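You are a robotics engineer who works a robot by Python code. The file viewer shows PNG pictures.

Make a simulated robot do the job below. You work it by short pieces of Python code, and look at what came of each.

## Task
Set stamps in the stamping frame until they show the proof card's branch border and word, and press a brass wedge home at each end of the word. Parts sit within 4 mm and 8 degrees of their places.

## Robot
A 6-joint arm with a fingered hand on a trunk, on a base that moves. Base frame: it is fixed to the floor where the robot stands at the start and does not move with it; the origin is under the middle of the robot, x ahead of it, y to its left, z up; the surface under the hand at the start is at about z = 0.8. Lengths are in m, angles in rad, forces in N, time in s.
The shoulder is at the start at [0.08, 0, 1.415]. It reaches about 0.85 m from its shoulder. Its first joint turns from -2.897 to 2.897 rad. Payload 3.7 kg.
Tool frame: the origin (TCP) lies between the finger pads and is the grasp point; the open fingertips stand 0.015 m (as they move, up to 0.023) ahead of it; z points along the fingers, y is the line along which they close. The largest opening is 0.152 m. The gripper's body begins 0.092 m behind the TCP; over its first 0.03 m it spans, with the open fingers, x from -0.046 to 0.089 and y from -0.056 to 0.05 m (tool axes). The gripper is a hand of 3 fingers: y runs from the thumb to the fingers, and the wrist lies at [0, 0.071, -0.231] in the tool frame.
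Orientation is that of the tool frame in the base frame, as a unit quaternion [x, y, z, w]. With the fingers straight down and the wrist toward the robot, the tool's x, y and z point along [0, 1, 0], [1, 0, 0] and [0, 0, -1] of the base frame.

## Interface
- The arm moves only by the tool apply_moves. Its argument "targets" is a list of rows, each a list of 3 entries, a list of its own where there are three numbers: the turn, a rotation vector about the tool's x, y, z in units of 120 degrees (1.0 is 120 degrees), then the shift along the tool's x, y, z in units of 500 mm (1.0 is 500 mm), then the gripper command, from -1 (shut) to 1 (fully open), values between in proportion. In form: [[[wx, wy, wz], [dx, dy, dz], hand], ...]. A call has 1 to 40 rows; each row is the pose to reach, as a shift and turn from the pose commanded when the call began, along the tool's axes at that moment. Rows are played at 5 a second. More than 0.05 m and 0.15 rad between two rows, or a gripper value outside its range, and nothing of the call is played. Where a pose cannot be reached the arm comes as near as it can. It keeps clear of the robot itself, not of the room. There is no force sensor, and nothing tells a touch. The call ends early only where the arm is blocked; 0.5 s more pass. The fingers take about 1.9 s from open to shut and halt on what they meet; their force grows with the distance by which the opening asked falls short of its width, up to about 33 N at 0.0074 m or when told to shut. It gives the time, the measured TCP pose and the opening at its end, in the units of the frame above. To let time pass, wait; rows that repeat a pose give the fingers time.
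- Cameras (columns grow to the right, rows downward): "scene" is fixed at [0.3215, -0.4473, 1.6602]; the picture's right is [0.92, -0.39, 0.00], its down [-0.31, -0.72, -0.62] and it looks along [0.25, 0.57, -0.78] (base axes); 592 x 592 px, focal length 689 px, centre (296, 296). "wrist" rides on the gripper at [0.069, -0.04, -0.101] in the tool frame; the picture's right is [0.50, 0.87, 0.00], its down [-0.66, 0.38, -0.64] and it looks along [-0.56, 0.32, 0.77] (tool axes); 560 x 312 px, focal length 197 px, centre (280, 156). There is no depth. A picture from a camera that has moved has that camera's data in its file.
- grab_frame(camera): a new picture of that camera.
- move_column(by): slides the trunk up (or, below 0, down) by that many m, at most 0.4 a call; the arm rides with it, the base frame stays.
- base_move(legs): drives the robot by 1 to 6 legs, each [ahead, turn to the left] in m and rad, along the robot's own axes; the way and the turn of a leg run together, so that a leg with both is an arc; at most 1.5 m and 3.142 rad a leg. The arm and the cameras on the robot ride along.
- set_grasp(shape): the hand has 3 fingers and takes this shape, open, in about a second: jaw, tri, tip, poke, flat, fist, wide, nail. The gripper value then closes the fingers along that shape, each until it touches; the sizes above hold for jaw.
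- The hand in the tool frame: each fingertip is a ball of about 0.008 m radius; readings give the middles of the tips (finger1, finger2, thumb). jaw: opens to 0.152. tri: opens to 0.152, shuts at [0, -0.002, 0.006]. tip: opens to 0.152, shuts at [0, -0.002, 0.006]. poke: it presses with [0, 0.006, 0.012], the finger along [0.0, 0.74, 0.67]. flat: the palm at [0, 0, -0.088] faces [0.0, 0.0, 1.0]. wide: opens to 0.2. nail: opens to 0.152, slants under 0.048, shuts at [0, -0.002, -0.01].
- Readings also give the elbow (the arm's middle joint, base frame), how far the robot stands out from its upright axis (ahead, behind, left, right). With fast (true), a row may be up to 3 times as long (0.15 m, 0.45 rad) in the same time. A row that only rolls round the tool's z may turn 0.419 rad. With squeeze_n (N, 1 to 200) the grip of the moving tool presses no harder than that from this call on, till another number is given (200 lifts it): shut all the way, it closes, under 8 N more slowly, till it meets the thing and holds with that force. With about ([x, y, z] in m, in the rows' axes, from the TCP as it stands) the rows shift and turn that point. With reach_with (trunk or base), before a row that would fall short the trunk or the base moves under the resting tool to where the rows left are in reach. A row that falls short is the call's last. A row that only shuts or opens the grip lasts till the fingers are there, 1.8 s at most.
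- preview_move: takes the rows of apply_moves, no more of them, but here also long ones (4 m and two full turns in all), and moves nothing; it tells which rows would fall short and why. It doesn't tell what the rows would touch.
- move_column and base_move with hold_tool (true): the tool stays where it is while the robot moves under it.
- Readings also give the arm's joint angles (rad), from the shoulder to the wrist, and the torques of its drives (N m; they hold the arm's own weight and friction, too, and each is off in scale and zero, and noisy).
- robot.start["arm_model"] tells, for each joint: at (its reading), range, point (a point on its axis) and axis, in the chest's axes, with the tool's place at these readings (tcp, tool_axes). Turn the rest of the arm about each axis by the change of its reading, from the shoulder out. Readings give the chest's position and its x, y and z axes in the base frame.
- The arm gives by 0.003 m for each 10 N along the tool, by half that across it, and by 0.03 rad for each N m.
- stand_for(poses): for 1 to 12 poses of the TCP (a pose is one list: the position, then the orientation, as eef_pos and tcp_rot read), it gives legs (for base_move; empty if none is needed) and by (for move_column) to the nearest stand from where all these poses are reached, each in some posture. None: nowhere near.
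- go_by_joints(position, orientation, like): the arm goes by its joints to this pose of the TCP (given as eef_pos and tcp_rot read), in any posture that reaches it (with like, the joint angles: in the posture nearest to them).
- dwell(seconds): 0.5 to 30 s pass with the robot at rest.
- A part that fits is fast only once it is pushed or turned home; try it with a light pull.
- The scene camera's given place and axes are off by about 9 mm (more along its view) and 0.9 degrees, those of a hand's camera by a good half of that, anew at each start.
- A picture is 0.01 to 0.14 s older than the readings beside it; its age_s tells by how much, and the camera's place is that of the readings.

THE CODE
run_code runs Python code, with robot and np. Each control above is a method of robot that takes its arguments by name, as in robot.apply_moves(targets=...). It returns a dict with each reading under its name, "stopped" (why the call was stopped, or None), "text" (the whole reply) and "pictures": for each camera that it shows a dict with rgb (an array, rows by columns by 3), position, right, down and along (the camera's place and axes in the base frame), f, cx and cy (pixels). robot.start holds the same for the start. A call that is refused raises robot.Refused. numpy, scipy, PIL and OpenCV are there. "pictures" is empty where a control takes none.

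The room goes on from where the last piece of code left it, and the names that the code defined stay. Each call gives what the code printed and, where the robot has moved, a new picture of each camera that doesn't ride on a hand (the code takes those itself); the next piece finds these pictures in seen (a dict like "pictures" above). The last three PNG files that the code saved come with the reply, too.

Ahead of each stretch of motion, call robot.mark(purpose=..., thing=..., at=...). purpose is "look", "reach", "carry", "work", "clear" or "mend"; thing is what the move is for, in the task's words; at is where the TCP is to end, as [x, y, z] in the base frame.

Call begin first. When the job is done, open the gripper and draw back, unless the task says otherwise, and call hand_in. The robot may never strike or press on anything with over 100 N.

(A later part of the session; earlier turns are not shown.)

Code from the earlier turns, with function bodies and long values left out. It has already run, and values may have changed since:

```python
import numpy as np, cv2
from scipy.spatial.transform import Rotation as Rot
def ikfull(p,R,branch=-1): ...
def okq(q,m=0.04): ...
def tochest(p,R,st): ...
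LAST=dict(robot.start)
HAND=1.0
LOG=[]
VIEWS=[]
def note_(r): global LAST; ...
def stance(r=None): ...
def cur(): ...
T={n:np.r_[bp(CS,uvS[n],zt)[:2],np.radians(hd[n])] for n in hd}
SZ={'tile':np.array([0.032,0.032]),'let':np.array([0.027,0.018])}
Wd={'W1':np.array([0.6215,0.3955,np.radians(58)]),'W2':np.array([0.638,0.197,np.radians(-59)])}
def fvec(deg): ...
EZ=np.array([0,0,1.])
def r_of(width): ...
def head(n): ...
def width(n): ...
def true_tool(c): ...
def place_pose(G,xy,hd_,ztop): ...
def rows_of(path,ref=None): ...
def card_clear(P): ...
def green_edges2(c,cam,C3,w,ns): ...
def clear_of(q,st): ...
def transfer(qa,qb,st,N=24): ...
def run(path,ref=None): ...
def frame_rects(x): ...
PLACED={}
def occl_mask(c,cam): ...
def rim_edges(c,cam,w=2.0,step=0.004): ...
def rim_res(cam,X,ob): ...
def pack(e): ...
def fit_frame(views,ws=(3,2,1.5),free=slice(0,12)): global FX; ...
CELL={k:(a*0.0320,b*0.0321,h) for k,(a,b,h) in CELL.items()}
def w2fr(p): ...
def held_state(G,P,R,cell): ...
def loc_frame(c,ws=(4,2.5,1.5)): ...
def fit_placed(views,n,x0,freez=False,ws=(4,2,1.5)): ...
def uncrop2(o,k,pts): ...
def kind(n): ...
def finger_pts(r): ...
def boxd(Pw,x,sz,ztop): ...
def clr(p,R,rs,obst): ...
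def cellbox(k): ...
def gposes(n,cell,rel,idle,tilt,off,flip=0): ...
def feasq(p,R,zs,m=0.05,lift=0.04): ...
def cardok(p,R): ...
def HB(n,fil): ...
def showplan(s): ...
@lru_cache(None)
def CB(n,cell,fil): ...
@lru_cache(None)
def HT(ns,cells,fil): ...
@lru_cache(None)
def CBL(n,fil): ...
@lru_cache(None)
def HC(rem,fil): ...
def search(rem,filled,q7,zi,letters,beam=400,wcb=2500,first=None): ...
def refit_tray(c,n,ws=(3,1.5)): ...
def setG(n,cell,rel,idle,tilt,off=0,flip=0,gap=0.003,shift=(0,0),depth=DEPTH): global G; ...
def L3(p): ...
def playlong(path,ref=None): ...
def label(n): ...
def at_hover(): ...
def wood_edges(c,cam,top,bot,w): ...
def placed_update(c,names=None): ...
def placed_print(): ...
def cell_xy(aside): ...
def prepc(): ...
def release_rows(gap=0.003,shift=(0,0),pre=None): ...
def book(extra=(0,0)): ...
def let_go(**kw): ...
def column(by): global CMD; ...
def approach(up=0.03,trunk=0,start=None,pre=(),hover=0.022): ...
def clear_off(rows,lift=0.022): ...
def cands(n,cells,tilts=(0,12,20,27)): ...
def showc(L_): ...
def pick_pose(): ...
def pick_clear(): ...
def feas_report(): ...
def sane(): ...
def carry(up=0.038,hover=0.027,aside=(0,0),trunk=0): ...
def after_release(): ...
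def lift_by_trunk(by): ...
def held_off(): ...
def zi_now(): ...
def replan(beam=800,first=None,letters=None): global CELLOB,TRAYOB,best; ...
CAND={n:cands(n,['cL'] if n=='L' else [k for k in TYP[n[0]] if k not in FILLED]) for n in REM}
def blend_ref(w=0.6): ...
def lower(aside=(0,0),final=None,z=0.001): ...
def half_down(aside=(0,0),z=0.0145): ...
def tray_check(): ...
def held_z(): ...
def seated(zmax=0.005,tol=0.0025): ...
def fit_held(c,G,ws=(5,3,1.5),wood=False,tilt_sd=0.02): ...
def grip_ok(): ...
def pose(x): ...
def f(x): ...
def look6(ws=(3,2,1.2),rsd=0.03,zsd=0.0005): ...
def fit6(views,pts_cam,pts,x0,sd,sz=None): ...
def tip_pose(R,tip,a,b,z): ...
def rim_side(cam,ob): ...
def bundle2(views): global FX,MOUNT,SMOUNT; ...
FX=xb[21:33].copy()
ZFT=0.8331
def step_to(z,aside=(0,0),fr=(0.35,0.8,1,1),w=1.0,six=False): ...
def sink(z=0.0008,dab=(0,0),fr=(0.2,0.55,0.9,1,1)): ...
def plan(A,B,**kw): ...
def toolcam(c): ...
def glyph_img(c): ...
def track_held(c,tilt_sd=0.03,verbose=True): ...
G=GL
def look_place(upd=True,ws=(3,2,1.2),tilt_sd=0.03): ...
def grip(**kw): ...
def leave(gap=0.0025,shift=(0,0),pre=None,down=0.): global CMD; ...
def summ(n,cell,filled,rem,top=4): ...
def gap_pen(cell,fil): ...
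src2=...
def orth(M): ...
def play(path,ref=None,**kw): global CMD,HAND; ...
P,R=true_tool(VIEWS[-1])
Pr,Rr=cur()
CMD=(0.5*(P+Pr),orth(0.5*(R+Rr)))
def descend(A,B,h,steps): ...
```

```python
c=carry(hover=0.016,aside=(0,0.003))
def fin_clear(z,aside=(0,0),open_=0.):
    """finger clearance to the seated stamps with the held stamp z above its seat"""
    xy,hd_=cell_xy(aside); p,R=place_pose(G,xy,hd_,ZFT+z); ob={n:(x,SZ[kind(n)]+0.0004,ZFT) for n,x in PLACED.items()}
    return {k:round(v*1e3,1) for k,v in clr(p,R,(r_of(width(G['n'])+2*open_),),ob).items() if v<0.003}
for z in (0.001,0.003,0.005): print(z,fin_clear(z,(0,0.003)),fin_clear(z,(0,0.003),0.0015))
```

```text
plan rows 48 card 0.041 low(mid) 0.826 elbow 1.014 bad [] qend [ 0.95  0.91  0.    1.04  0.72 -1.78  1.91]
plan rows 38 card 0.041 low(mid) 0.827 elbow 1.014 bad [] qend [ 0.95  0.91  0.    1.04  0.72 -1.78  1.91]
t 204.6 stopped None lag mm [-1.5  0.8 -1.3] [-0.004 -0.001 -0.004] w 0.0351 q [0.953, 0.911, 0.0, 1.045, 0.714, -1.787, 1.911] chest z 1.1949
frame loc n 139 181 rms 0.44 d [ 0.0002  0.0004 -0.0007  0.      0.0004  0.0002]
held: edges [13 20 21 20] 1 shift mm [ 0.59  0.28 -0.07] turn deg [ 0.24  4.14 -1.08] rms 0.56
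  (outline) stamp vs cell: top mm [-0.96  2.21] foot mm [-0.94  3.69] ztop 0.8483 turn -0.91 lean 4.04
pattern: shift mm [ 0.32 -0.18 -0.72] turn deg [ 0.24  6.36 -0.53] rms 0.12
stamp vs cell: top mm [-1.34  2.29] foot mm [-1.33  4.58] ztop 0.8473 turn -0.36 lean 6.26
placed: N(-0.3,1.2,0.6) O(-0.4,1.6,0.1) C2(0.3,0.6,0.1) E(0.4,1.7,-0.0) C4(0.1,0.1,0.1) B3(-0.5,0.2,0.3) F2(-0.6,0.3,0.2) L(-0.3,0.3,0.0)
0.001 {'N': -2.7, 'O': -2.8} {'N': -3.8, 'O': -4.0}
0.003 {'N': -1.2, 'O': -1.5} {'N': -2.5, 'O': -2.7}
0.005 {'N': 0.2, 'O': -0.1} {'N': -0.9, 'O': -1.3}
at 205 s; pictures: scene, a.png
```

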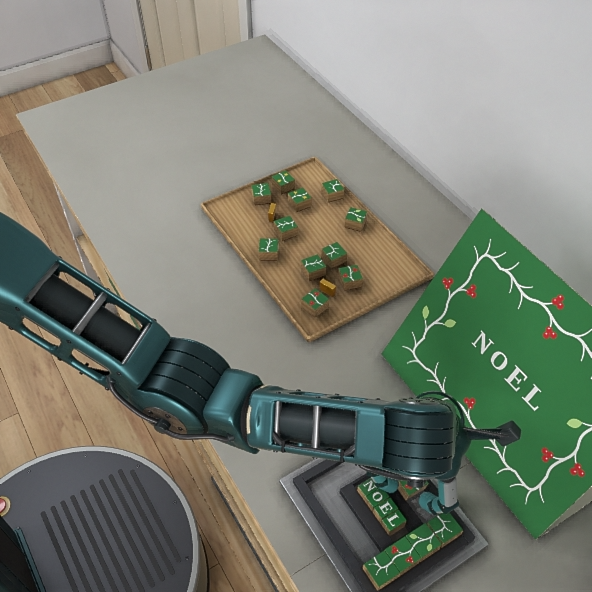

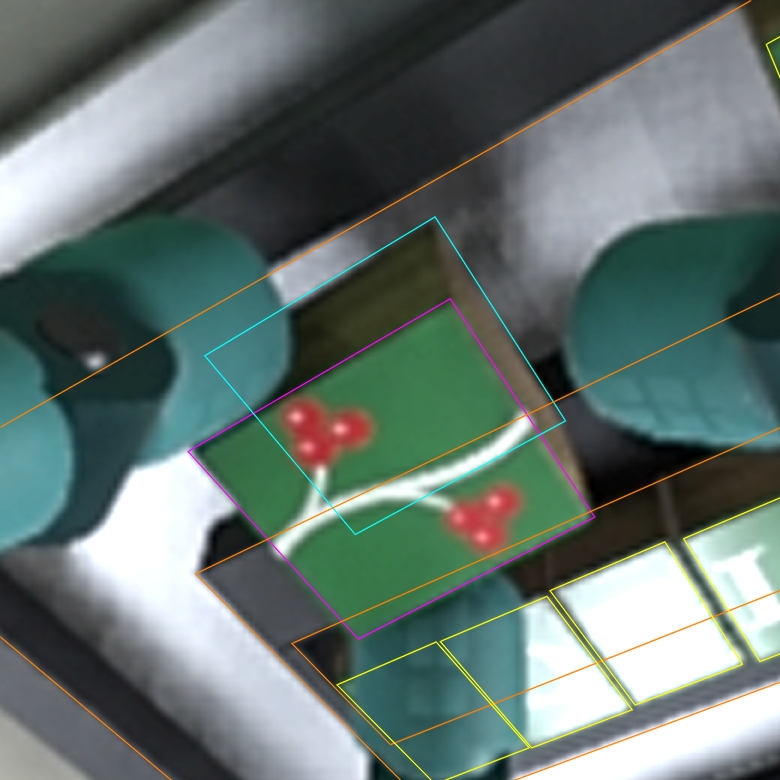

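```python
def step_to(z,aside=(0,0),fr=(0.1,0.45,0.85,1,1),w=1.0,rot=(0.6,1),**kw):
    P,R=true_tool(VIEWS[-1]); xy,hd_=cell_xy(aside); B=place_pose(G,xy,hd_,ZFT+z); p_,R_=G['H']
    ref=blend_ref(w); S=P+R@p_; S1=B[0]+B[1]@p_; rv=Rot.from_matrix(R.T@B[1]).as_rotvec(); path=[]
    for i,s in enumerate(fr):
        a=rot[i] if i<len(rot) and np.linalg.norm(rv)>0.03 else 1; Ri=R@Rot.from_rotvec(rv*a).as_matrix()
        Si=np.r_[S[:2]+a*(S1-S)[:2],S[2]+s*(S1[2]-S[2])]; path.append((Si-Ri@p_,Ri,HAND))
    r=play(path,ref=ref); return look_place(upd=False,**kw)
c=step_to(0.0122,aside=(0,0.003),fr=(0.1,0.4,0.85,1,1),w=0.8,tilt_sd=0.1)
```

```text
t 205.7 stopped None lag mm [ 0.4 -0.5 -1.2] [ 0.001  0.001 -0.   ] w 0.0351 q [0.922, 0.84, 0.0, 1.197, 0.644, -1.782, 1.904] chest z 1.1948
frame loc n 143 199 rms 0.41 d [-0.0003  0.0005 -0.0001 -0.0001 -0.0002 -0.0004]
held: edges [13 20 21 21] 0 shift mm [ 0.9   0.58 -0.03] turn deg [ 0.07  5.61 -0.76] rms 0.69
  (outline) stamp vs cell: top mm [1.44 2.62] foot mm [1.47 2.36] ztop 0.8454 turn -0.38 lean 0.71
pattern: shift mm [ 0.21  0.   -0.49] turn deg [ 0.5  12.15 -1.18] rms 0.10
stamp vs cell: top mm [0.76 2.67] foot mm [0.96 4.8 ] ztop 0.8438 turn -0.76 lean 5.86
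at 206 s; pictures: scene, a.png
```

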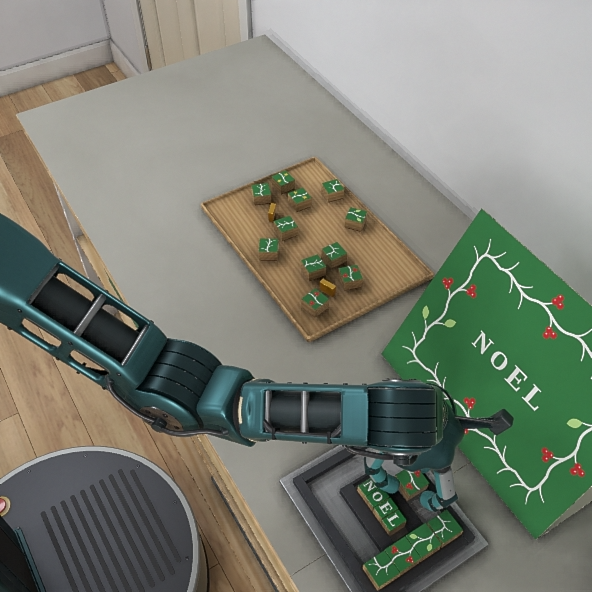

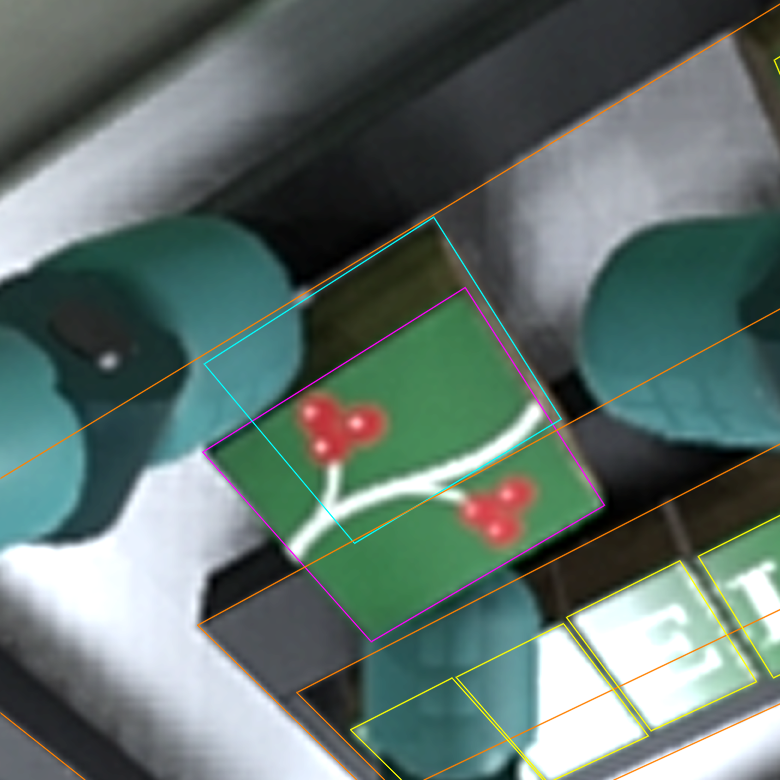

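```python
def now_clear(dz=0,dab=(0,0),open_=0.):
    P,R=true_tool(VIEWS[-1]); th=np.degrees(FX[2]); d=dab[0]*fvec(th)+dab[1]*fvec(th+90); ob={n:(x,SZ[kind(n)]+0.0004,ZFT) for n,x in PLACED.items()}
    return {k:round(v*1e3,1) for k,v in clr(P+d+dz*EZ,R,(r_of(width(G['n'])+2*open_),),ob).items() if v<0.003}
print(now_clear(-0.007,(-0.0009,0)),now_clear(-0.007,(-0.0009,0),0.0015))
def nudge(dz,dab=(0,0),fr=(0,0.2,0.6,1,1),**kw):
    th=np.degrees(FX[2]); d=dab[0]*fvec(th)+dab[1]*fvec(th+90)
    r=play([(CMD[0]+d+s*dz*EZ,CMD[1],HAND) for s in fr]); print('torques',r['joint torques'],'tips',r['fingertips'])
    return look_place(upd=False,**kw)
c=nudge(-0.0068,(-0.0009,0),tilt_sd=0.2); print(now_clear(),now_clear(open_=0.0015))
```

```text
{'N': -0.5, 'O': -0.8} {'N': -1.7, 'O': -1.8}
t 206.8 stopped None lag mm [ 0.   1.5 -0.9] [ 0.001  0.001 -0.   ] w 0.0352 q [0.922, 0.829, 0.0, 1.19, 0.641, -1.77, 1.895] chest z 1.1949
torques [-0.81, 15.61, -0.47, 4.2, 0.41, 0.31, -0.21] tips [[0.0219, 0.0134, 0.005], [-0.0226, 0.0138, 0.0065], [0.0003, -0.0255, 0.006]]
frame loc n 142 191 rms 0.41 d [-0.0001  0.     -0.0005  0.0006  0.0007 -0.0003]
held: edges [13 20 21 21] 0 shift mm [ 0.89  0.84 -0.01] turn deg [-0.15  6.08 -0.81] rms 0.72
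  (outline) stamp vs cell: top mm [1.66 3.44] foot mm [1.61 3.34] ztop 0.8385 turn -0.38 lean 0.32
pattern: shift mm [ 0.3   0.21 -0.37] turn deg [ 0.16 12.13 -0.97] rms 0.08
stamp vs cell: top mm [0.98 3.44] foot mm [1.05 5.55] ztop 0.8372 turn -0.52 lean 5.77
{'N': 0.0, 'O': -0.0} {'N': -1.2, 'O': -1.1}
at 207 s; pictures: scene, a.png
```

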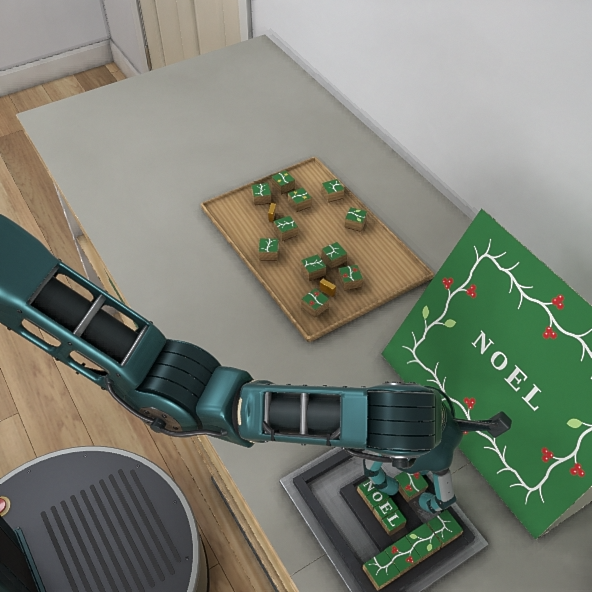

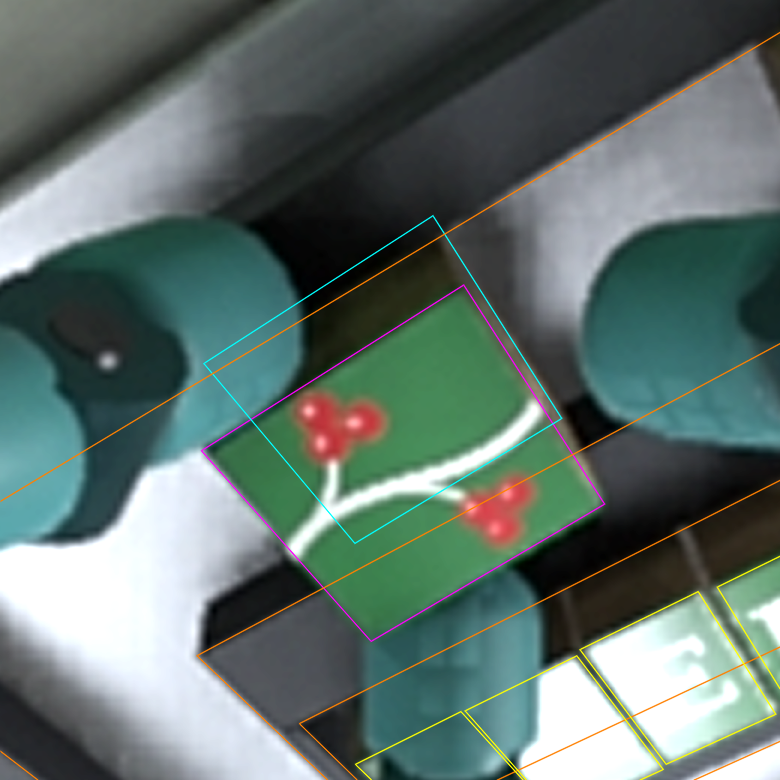

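```python
c=leave(gap=0.0016,shift=(0.0004,0))
```

```text
t 208.9 stopped None lag mm [-1.5  1.1 -0.8] [ 0.001  0.    -0.   ] w 0.0412 q [0.923, 0.85, 0.0, 1.222, 0.649, -1.812, 1.925] chest z 1.1948
frame loc n 154 245 rms 0.33 d [ 0.0001 -0.0004 -0.0008  0.0008  0.0004  0.0013]
B1 at frame mm [48.35  6.7 ] turn -0.18 z 0.8331 edges [[9, 17, 18, 11]] rms 0.56
placed: N(-0.3,1.2,0.6) O(-0.4,1.6,0.1) C2(0.3,0.6,0.1) E(0.4,1.7,-0.0) C4(0.1,0.1,0.1) B3(-0.5,0.2,0.3) F2(-0.6,0.3,0.2) L(-0.3,0.4,-0.0) B1(0.5,6.7,-0.2)
at 209 s; pictures: scene, b.png
```

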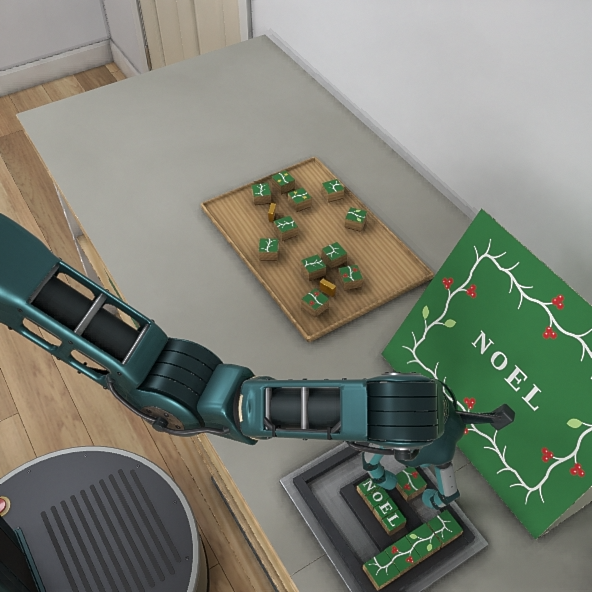

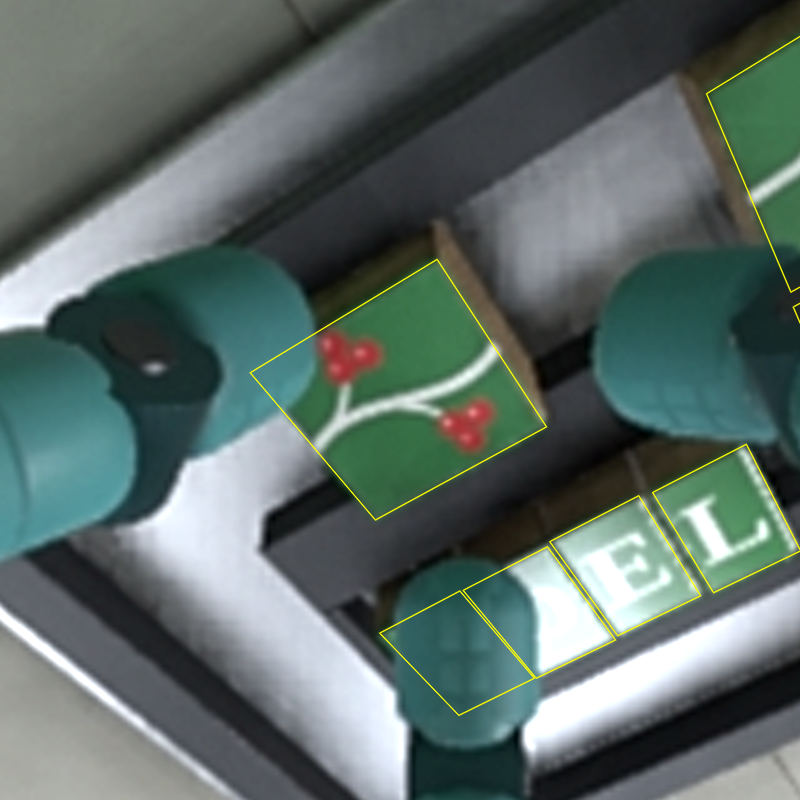

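```python
x6,_=fit6([VIEWS[-1]],None,None,np.r_[w2fr(PLACED['B1']),ZFT,0,0,0],np.array([.002,.002,.002,.05,.05,.05]))
PRE={'T1':['T3'],'TL':['T1'],'D3':['D2'],'D1':['D3'],'BL':['D1'],'L1':['TL'],'L2':['BL']}
src3=src2.replace("if c_['cell'] in fil: continue","if c_['cell'] in fil or any(m not in fil for m in PRE.get(c_['cell'],())): continue"); assert src3!=src2
exec(src3)
CELL['T2']=(0.0479,0.0,-90)
replan(2500)
```

```text
pose mm [48.19  6.82] z 0.8326 deg [-0.1  1.3 -0.3] [[14, 20, 21, 13]] rms 0.36
[(63.8, 22.3, 0.8322), (32.7, 22.4, 0.8329), (32.6, -8.7, 0.833), (63.7, -8.8, 0.8323)]
[(63.3, 22.3, 0.8107), (32.2, 22.4, 0.8114), (32.1, -8.7, 0.8115), (63.2, -8.8, 0.8108)]
cost 148.9
B4 -> D2  flip   0 rel 270 idle th tilt 27 off  0  q7 2.5 -> 2.0 trunk 1.26 1.26  clear 4.0 3.0
P2 -> D3  flip   0 rel   0 idle f2 tilt 20 off  0  q7 2.4 -> 2.7 trunk 1.26 1.26  clear 3.7 -0.8
P1 -> T3  flip   0 rel   0 idle th tilt 12 off -4  q7 2.2 -> -2.2 trunk 1.26 1.26  clear 3.0 -3.6
P3 -> D1  flip   0 rel 180 idle f1 tilt 20 off -7  q7 -2.1 -> 1.7 trunk 1.26 1.26  clear 3.4 2.2
C3 -> BL  flip   0 rel 180 idle th tilt 20 off  0  q7 1.5 -> -2.2 trunk 1.26 1.26  clear 4.0 2.2
F1 -> L2  flip   0 rel   0 idle th tilt  0 off -4  q7 -2.1 -> 2.4 trunk 1.18 1.18  clear 4.0 0.4
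P4 -> T1  flip   0 rel   0 idle th tilt 27 off -7  q7 2.0 -> -2.0 trunk 1.28 1.28  clear 4.0 2.5
C1 -> TL  flip   0 rel 270 idle f1 tilt 27 off  0  q7 1.3 -> 1.9 trunk 1.28 1.28  clear 4.0 3.0
B2 -> L1  flip   0 rel 180 idle f1 tilt 20 off -4  q7 2.8 -> -2.8 trunk 1.28 1.28  clear 4.0 -0.7
W1 -> wL  flip   0 rel 270 idle th tilt 12 off  0  q7 -2.1 -> -2.3 trunk 1.28 1.28  clear 4.0 -4.0
W2 -> wR  flip   0 rel 270 idle f1 tilt 12 off  0  q7 -2.6 -> 1.7 trunk 1.28 1.28  clear 4.0 -4.0
at 209 s; pictures: none, as the robot has not moved
```

```python
setG('B4','D2',270,'th',27,depth=0.0038); tray_check()
st=stance(); st2=list(st); st2[3]+=0.068
a,b=gposes('B4','D2',270,'th',27,0)
for p,R in (pick_pose(),b):
    for dz in (0,0.04):
        q=ikfull(*tochest(p+dz*EZ,R,st2)); print(q.round(2),okq(q,0.04),np.round(clear_of(q,st2)[:3],3))
print(pick_clear())
robot.mark(purpose='reach',thing=label('B4'),at=L3(pick_pose()[0]))
column(0.068)
c=approach(up=0.002); print(sane(),pick_clear())
```

```text
not fully seen in place: {}
[ 0.37  0.09  0.    1.94  0.61 -1.01  2.55] True [0.088 0.794 0.926]
[ 0.37  0.13  0.    2.04  0.57 -1.14  2.64] True [0.106 0.834 0.929]
[ 1.27  0.4   0.    1.51  1.08 -1.42  2.01] True [0.141 0.8   0.962]
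[ 1.27  0.43  0.    1.61  1.07 -1.49  2.13] True [0.161 0.84  0.967]
{}
trunk 1.2597 None lag [-1.1  0.1 -1.6]
plan rows 11 card 0.046 low(mid) 0.833 elbow 0.924 bad [] qend [ 0.37  0.11  0.    2.01  0.58 -1.09  2.61]
t 212.7 stopped None lag mm [-0.  -0.1 -1.6] [ 0.003 -0.001 -0.003] w 0.0424 q [0.37, 0.112, 0.0, 2.004, 0.588, -1.086, 2.601] chest z 1.2598
localize n 246 rms 0.45 d [-0.0008  0.0003 -0.0004  0.001  -0.0004  0.0004]
B4 refit mm [ 0.01 -0.34] deg 0.01 edges [18 15  2 17] rms 0.51
hover offset mm [ 0.   1.2 22. ] rot [ 0.0003 -0.0036  0.0016]
True {}
at 213 s; pictures: scene, a.png
```

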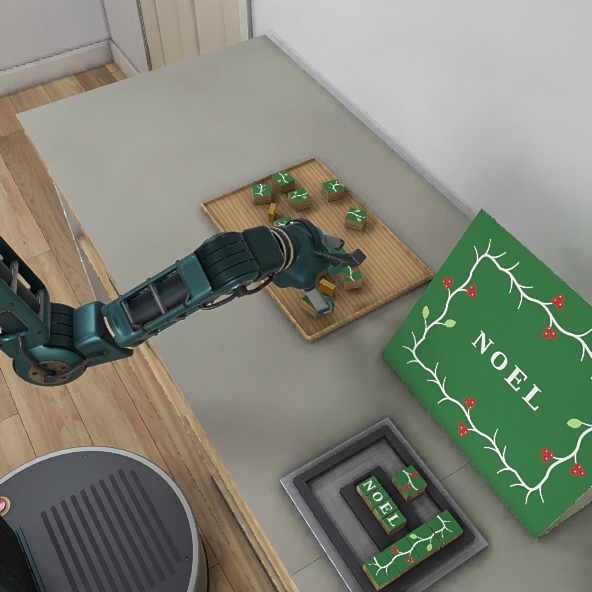

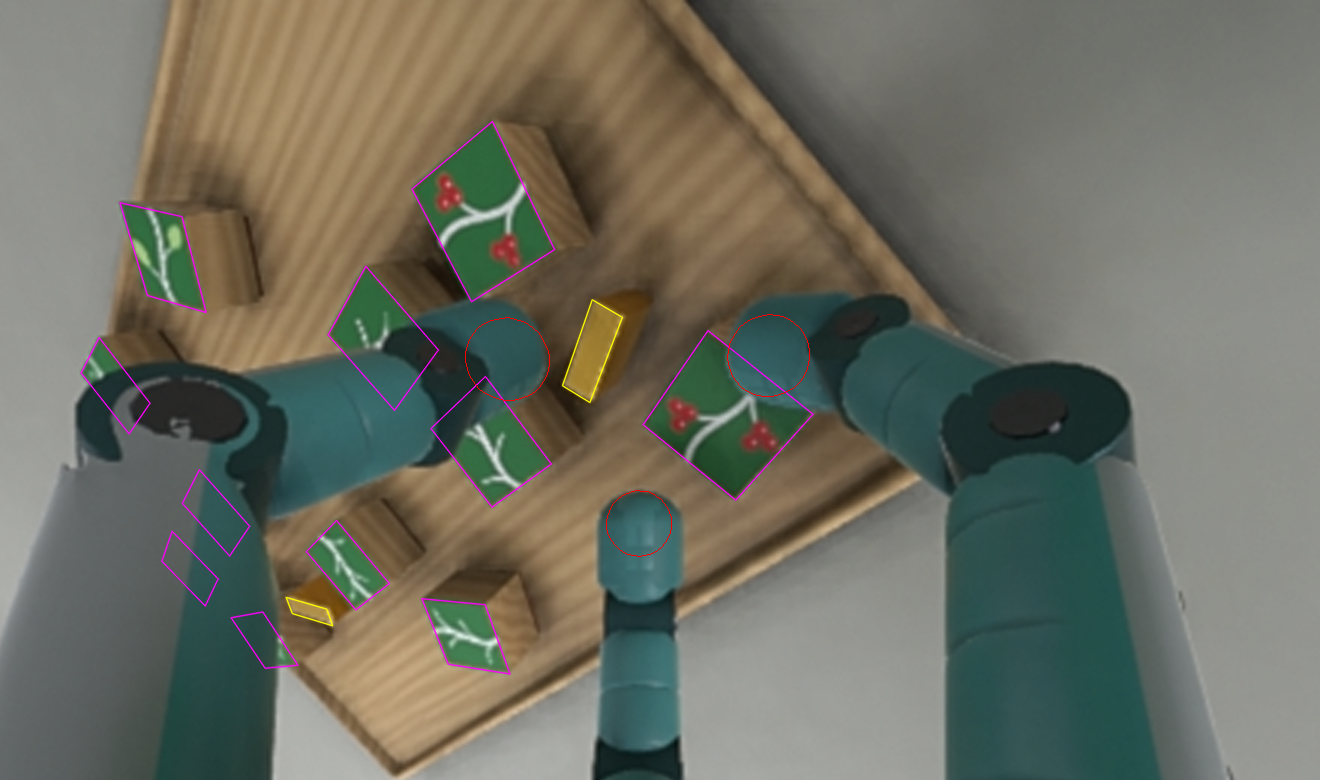

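```python
c=grip(squeeze_n=14)
ok=grip_ok(); print(ok)
if ok: c=carry(hover=0.015,aside=(0,0.004))
```

```text
t 215.1 stopped None lag mm [-0.1 -0.1  0.1] [ 0.005 -0.001 -0.003] w 0.0357 q [0.377, 0.089, 0.0, 1.946, 0.62, -1.023, 2.543] chest z 1.2598
localize n 214 rms 0.39 d [-0.0002  0.0008  0.      0.0008  0.0003  0.0003]
grip err mm [-0.8 -0.5  0.7] [ 0.0002 -0.0032  0.0024] tips [[0.0226, 0.0141, 0.0066], [-0.0229, 0.0137, 0.0068], [-0.0002, -0.0246, 0.0063]]
held: edges [19 13 21 22] 0 shift mm [ 0.08 -0.57 -0.06] turn deg [-0.06  0.16 -0.28] rms 0.35
True
plan rows 14 card 0.059 low(mid) 0.836 elbow 0.923 bad [] qend [ 1.27  0.4   0.    1.57  1.08 -1.46  2.07]
t 218.4 stopped None lag mm [0.4 0.5 0.5] [-0.005  0.003  0.006] w 0.035 q [1.269, 0.403, 0.0, 1.571, 1.073, -1.459, 2.072] chest z 1.2598
frame loc n 87 280 rms 0.36 d [ 0.0005  0.0005 -0.     -0.0013  0.0001 -0.0005]
held: edges [20 12 23 22] 6 shift mm [-0.08 -0.41  0.17] turn deg [-0.17  0.1  -1.14] rms 0.53
  (outline) stamp vs cell: top mm [-0.02  4.32] foot mm [-0.04  4.31] ztop 0.8495 turn -1.38 lean 0.04
pattern: shift mm [ 0.06 -0.48  0.02] turn deg [ 0.53  0.14 -0.95] rms 0.09
stamp vs cell: top mm [0.08 4.46] foot mm [-0.19  4.45] ztop 0.8494 turn -1.20 lean 0.75
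placed: N(-0.3,1.2,0.6) O(-0.0,1.6,0.1) C2(0.3,0.6,0.1) E(0.3,1.6,0.0) C4(0.2,0.2,0.1) B3(-0.5,0.5,0.5) F2(-0.6,0.5,0.0) L(-0.3,0.6,0.0) B1(0.5,6.5,-0.1)
at 218 s; pictures: scene, b.png, a.png
```

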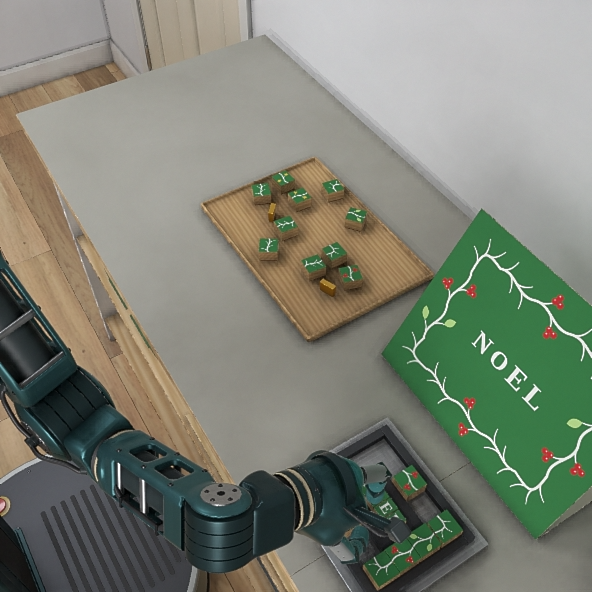

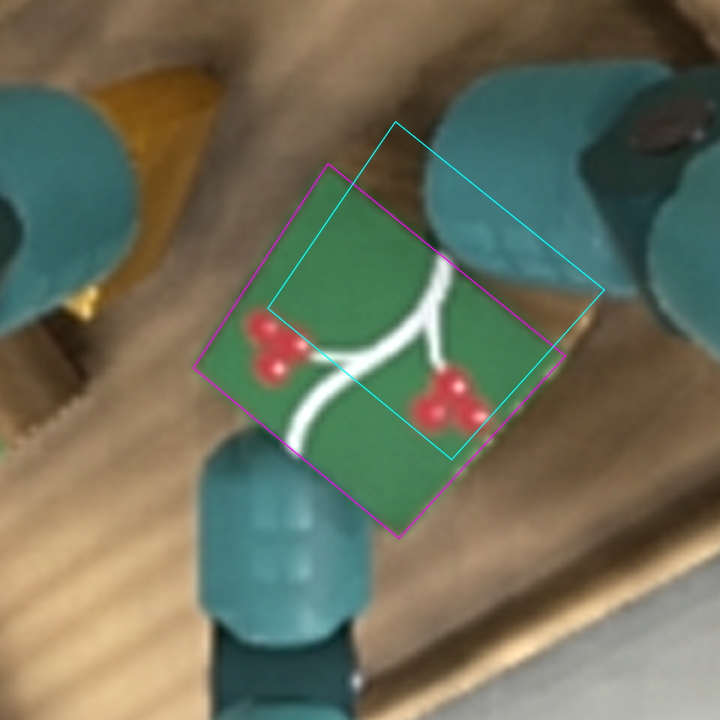

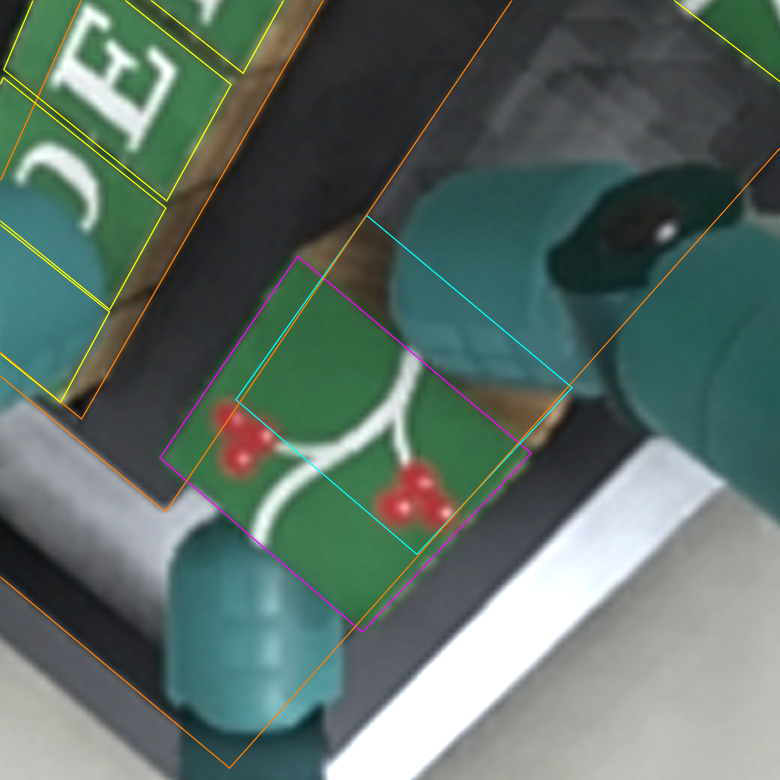

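```python
print(fin_clear(0.001,(0,0.004),0.003))
c=step_to(0.001,aside=(0,0.004),fr=(0.1,0.3,0.5,0.75,0.95,1),w=1.0); print(seated(tol=0.006),LAST['joint torques'])
```

```text
{}
t 220.1 stopped None lag mm [-0.8  0.6 -0.2] [-0.    -0.005  0.001] w 0.0358 q [1.278, 0.4, 0.0, 1.501, 1.108, -1.447, 1.991] chest z 1.2598
frame loc n 97 283 rms 0.24 d [-0.0003 -0.0004  0.0001  0.0011 -0.0007  0.    ]
held: edges [19 13 21 21] 5 shift mm [ 0.42 -0.06  0.19] turn deg [-0.11 -0.49 -0.13] rms 0.68
  (outline) stamp vs cell: top mm [-0.7   4.58] foot mm [-0.42  4.83] ztop 0.8326 turn 0.99 lean 1.00
pattern: shift mm [ 0.43 -0.49  0.17] turn deg [-0.86 -0.25 -0.64] rms 0.07
stamp vs cell: top mm [-0.31  4.6 ] foot mm [0.24 4.76] ztop 0.8326 turn 0.49 lean 1.57
True [-0.07, 11.15, -0.67, 4.51, 0.79, 0.41, -0.25]
at 220 s; pictures: scene, a.png
```

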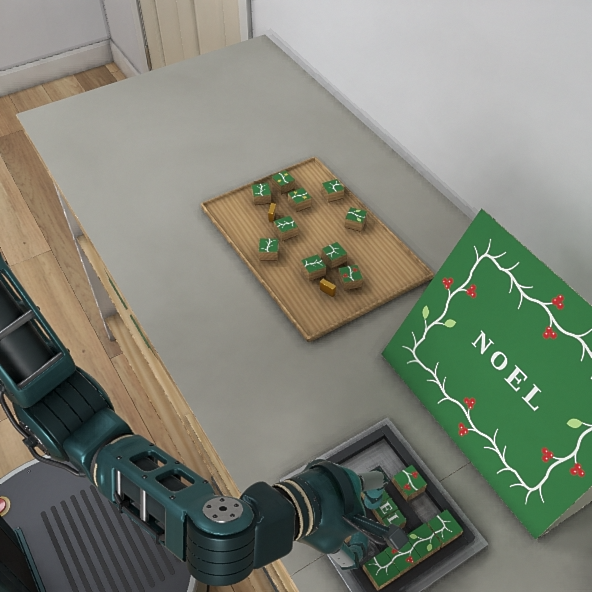

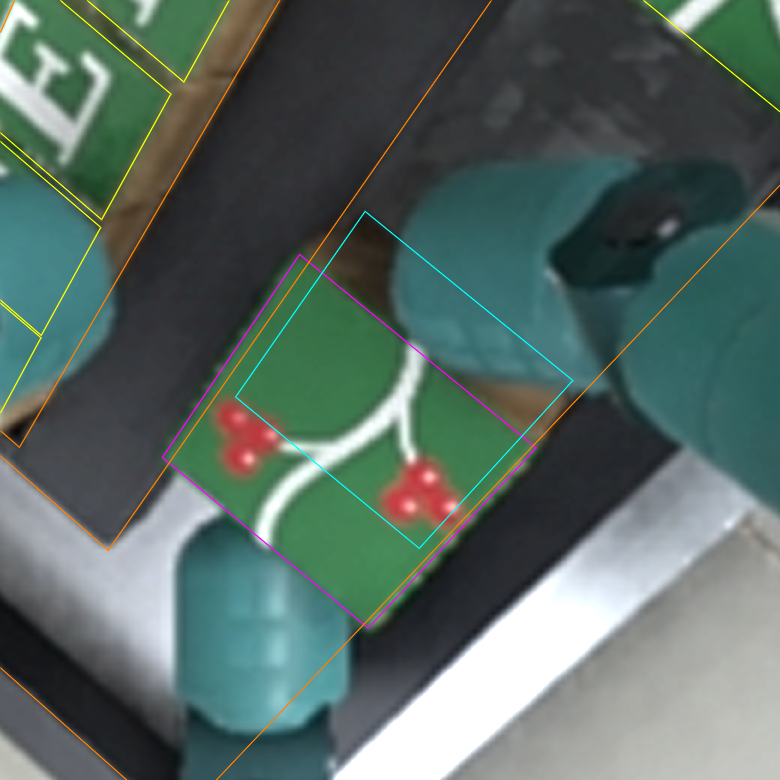

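```python
c=leave(gap=0.003)
ok=abs(w2fr(PLACED['B4'])[0]+0.0479)<0.001
setG('P2','D3',0,'f2',20,depth=0.004); tray_check(); feas_report()
```

```text
t 221.8 stopped None lag mm [-2.8 -0.8  0.5] [-0.002  0.    -0.   ] w 0.0464 q [1.279, 0.414, 0.0, 1.557, 1.101, -1.48, 2.053] chest z 1.2598
frame loc n 85 311 rms 0.32 d [-0.0009 -0.0002  0.0007 -0.0002 -0.0013 -0.0003]
B4 at frame mm [-48.16   3.84] turn 0.41 z 0.8331 edges [[9, 15, 5, 18]] rms 0.54
placed: N(-0.3,1.3,0.5) O(-0.0,1.6,0.1) C2(0.3,0.6,0.1) E(0.3,1.6,-0.0) C4(0.1,0.2,0.1) B3(-0.5,0.5,0.5) F2(-0.6,0.5,0.0) L(-0.3,0.6,0.2) B1(0.4,6.5,0.0) B4(-0.3,3.8,0.4)
not fully seen in place: {}
pick 0 ([-0.03, 0.78, 0.0, 1.01, 0.58, -1.64, 2.42], True, [0.191, 0.792, 1.042])
pick 0.04 ([-0.03, 0.8, 0.0, 1.11, 0.59, -1.75, 2.49], True, [0.2, 0.832, 1.048])
place 0 ([1.13, 0.76, 0.0, 1.07, 0.5, -1.51, 2.71], True, [0.142, 0.798, 1.037])
place 0.04 ([1.13, 0.79, 0.0, 1.16, 0.5, -1.62, 2.77], True, [0.162, 0.838, 1.045])
tray {'W1': 3.4} frame {'B3': 2.1, 'L': -0.8, 'B4': 2.2}
at 222 s; pictures: scene, b.png
```

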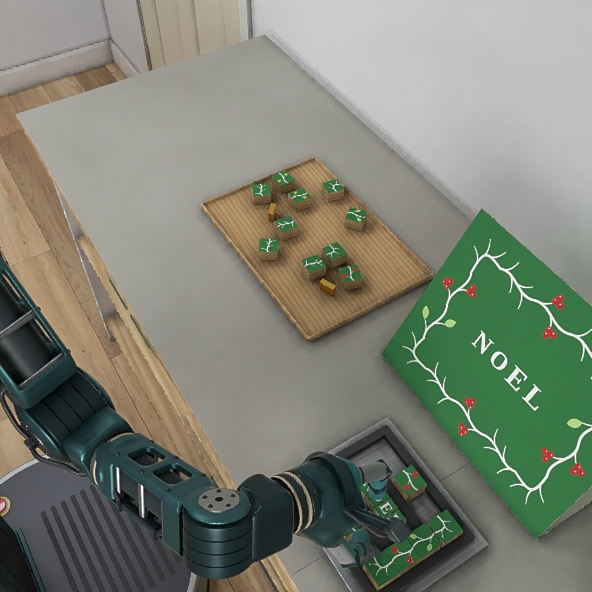

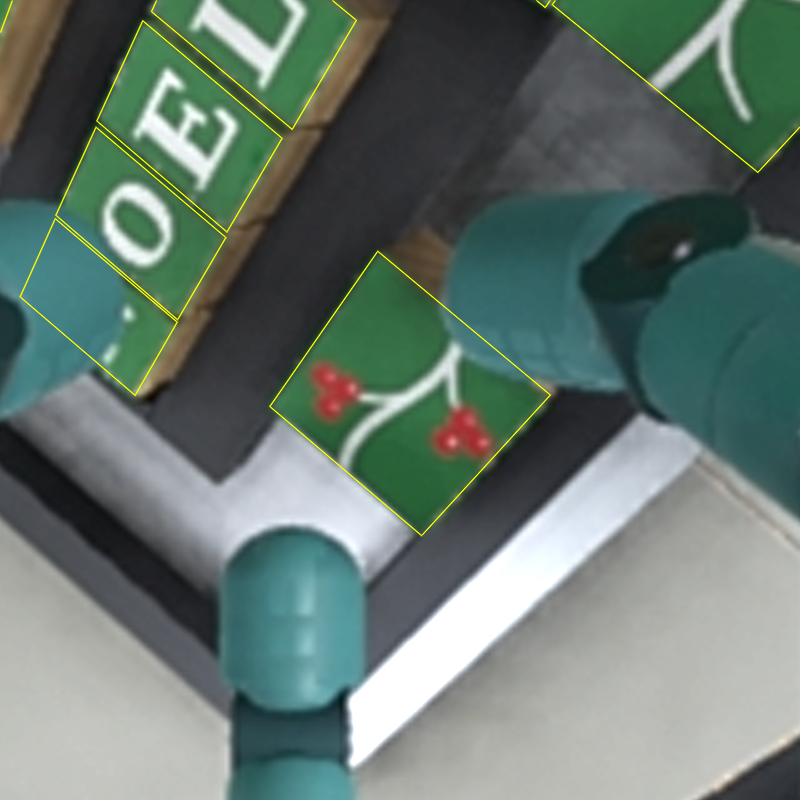

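```python
G['off']=0.001; print(pick_clear())
c=approach(up=0.008); print(sane(),pick_clear())
```

```text
{'W1': 2.7}
plan rows 16 card 0.043 low(mid) 0.829 elbow 0.962 bad [] qend [-0.03  0.79  0.    1.08  0.58 -1.7   2.46]
t 225.3 stopped None lag mm [-1.6  1.8 -0.3] [-0.003  0.001 -0.001] w 0.0464 q [-0.035, 0.785, 0.0, 1.075, 0.583, -1.702, 2.459] chest z 1.2598
localize n 156 rms 0.37 d [ 0.     -0.     -0.0005 -0.001  -0.0001  0.0004]
P2 refit mm [-0.04 -0.01] deg 0.21 edges [20 18 20 17] rms 0.48
hover offset mm [-1.   1.1 22. ] rot [-0.002   0.0007  0.0007]
True {'W1': 2.6}
at 225 s; pictures: scene, a.png
```

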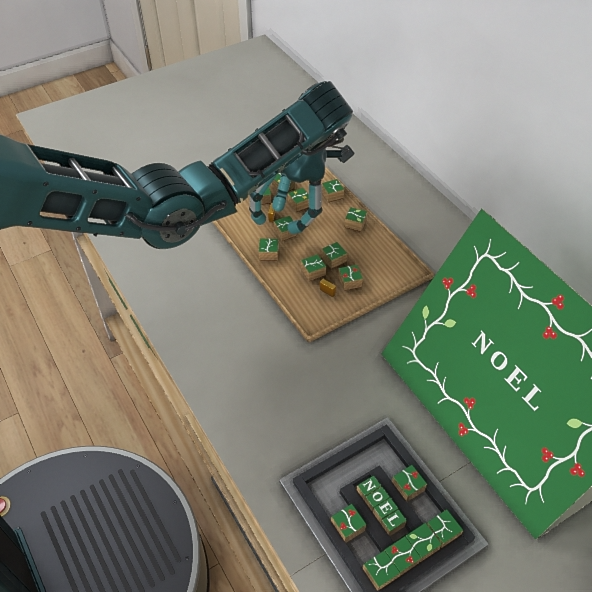

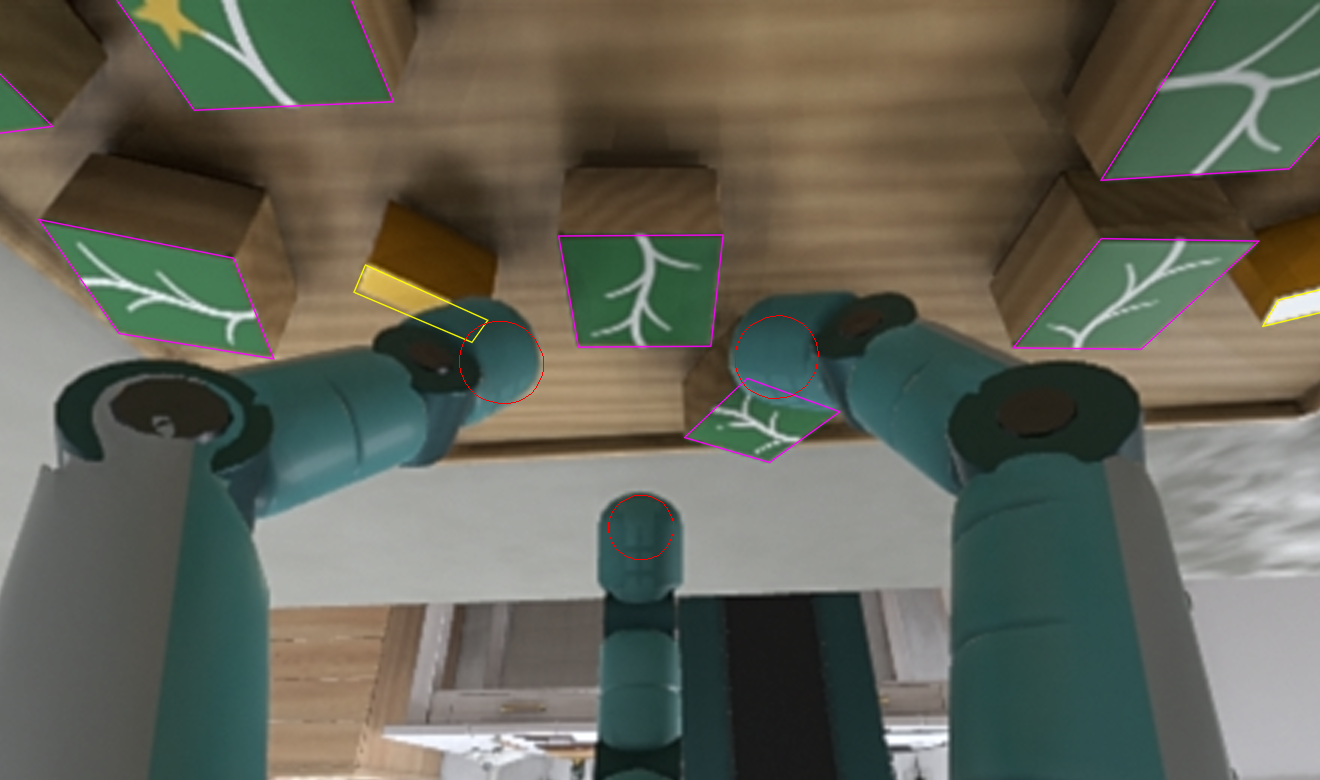

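```python
d=fvec(head('P2')+90); d=d*np.sign(d[:2]@(T['P2'][:2]-Wd['W1'][:2])); G['shift']=0.001*d; print(pick_clear())
c=grip(squeeze_n=12)
ok=grip_ok(); print(ok)
if ok: c=carry(hover=0.026,aside=(0,0.002))
```

```text
{'W1': 3.3}
t 227.8 stopped None lag mm [-0.2 -0.9  0.3] [-0.    -0.     0.004] w 0.0347 q [-0.03, 0.78, 0.0, 1.005, 0.579, -1.641, 2.412] chest z 1.2598
localize n 111 rms 0.42 d [-0.      0.0001 -0.0001  0.0009 -0.0003  0.0003]
grip err mm [ 0.9 -0.9  0.5] [-0.0007 -0.0007 -0.0042] tips [[0.0222, 0.0122, 0.0063], [-0.0151, 0.0081, 0.0039], [0.0, -0.0261, 0.0061]]
held: edges [22 21 22 21] 0 shift mm [ 1.5   0.5  -0.03] turn deg [ 0.35 -0.25 -0.46] rms 0.45
True
plan rows 18 card 0.043 low(mid) 0.833 elbow 0.999 bad [] qend [ 1.13  0.77  0.    1.15  0.51 -1.58  2.75]
t 232.1 stopped None lag mm [-2.2 -0.5  0.7] [-0.    -0.    -0.004] w 0.034 q [1.138, 0.77, 0.0, 1.143, 0.51, -1.581, 2.738] chest z 1.2598
frame loc n 44 231 rms 0.27 d [ 0.0002 -0.0003 -0.0005  0.0007  0.0003  0.0002]
held: edges [21 21 22 21] 0 shift mm [-1.27  0.52 -0.21] turn deg [-0.38  0.6   0.69] rms 0.51
  (outline) stamp vs cell: top mm [-3.12  0.2 ] foot mm [-2.98 -0.05] ztop 0.8591 turn 0.92 lean 0.78
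pattern: shift mm [-1.28  0.51 -0.22] turn deg [-0.34  0.47  0.81] rms 0.14
stamp vs cell: top mm [-3.11  0.18] foot mm [-2.99 -0.02] ztop 0.8591 turn 1.04 lean 0.65
placed: N(-0.3,1.3,0.5) O(-0.0,1.6,0.1) C2(0.1,0.7,-0.2) E(0.3,1.6,-0.0) C4(0.2,0.3,0.1) B3(-0.5,0.5,0.4) F2(-0.6,0.4,-0.2) L(-0.3,0.6,0.2) B1(0.4,6.5,0.0) B4(-0.3,4.0,0.4)
at 232 s; pictures: scene, b.png, a.png
```

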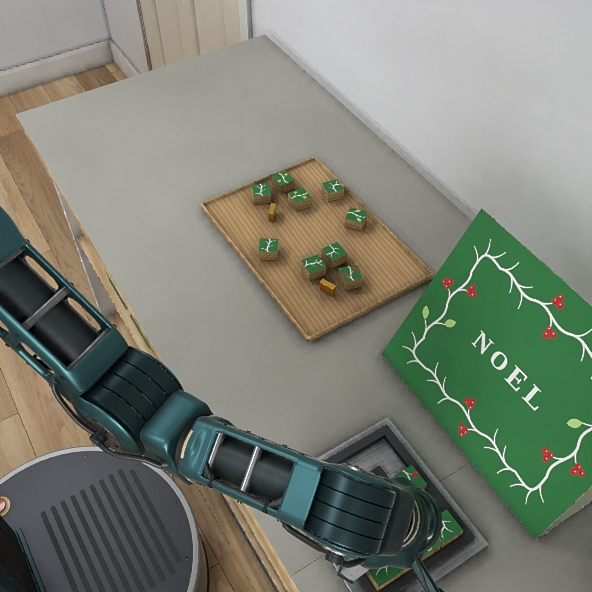

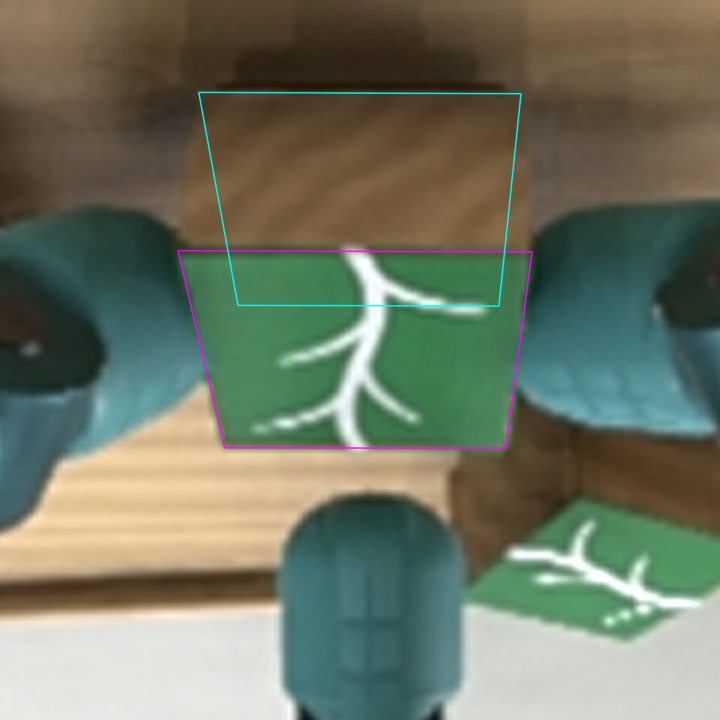

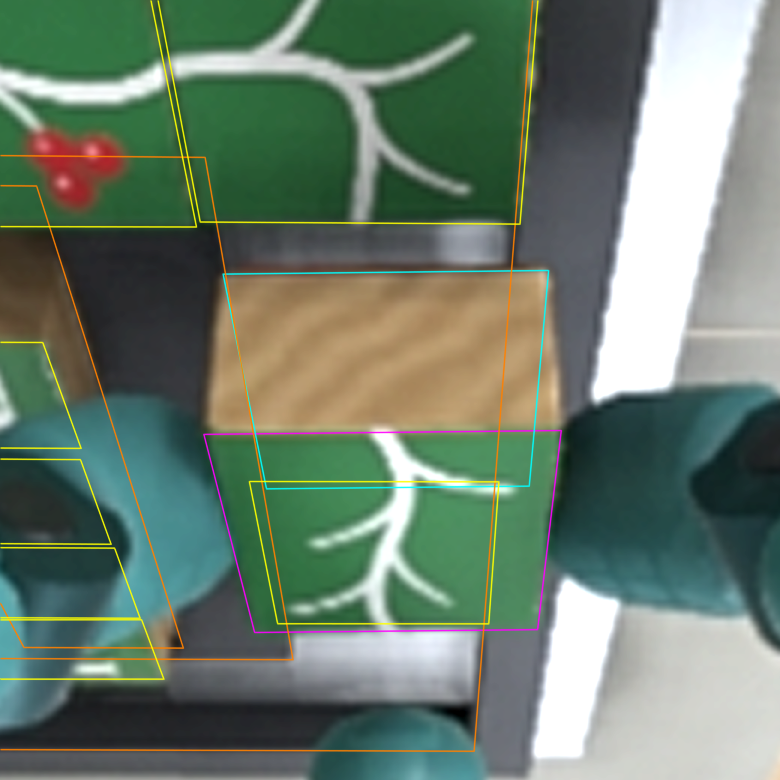

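```python
c=step_to(0.0118,aside=(0,0.002),fr=(0.0,0.12,0.45,0.85,1,1),w=0.8)
```

```text
t 233.8 stopped None lag mm [-0.3  0.8 -1.2] [ 0.002  0.006 -0.005] w 0.034 q [1.126, 0.757, 0.0, 1.108, 0.496, -1.536, 2.744] chest z 1.2598
frame loc n 57 223 rms 0.26 d [ 0.0007  0.0005 -0.0001 -0.0001  0.0005  0.0002]
held: edges [22 21 22 11] 0 shift mm [-0.63  0.51  0.07] turn deg [-0.36 -0.18  0.59] rms 0.65
  (outline) stamp vs cell: top mm [1.33 3.87] foot mm [1.31 4.  ] ztop 0.8445 turn -0.14 lean 0.36
pattern: shift mm [-0.64  0.48  0.09] turn deg [-0.39 -0.35  0.75] rms 0.14
stamp vs cell: top mm [1.35 3.84] foot mm [1.34 4.03] ztop 0.8446 turn 0.02 lean 0.53
at 234 s; pictures: scene, a.png
```

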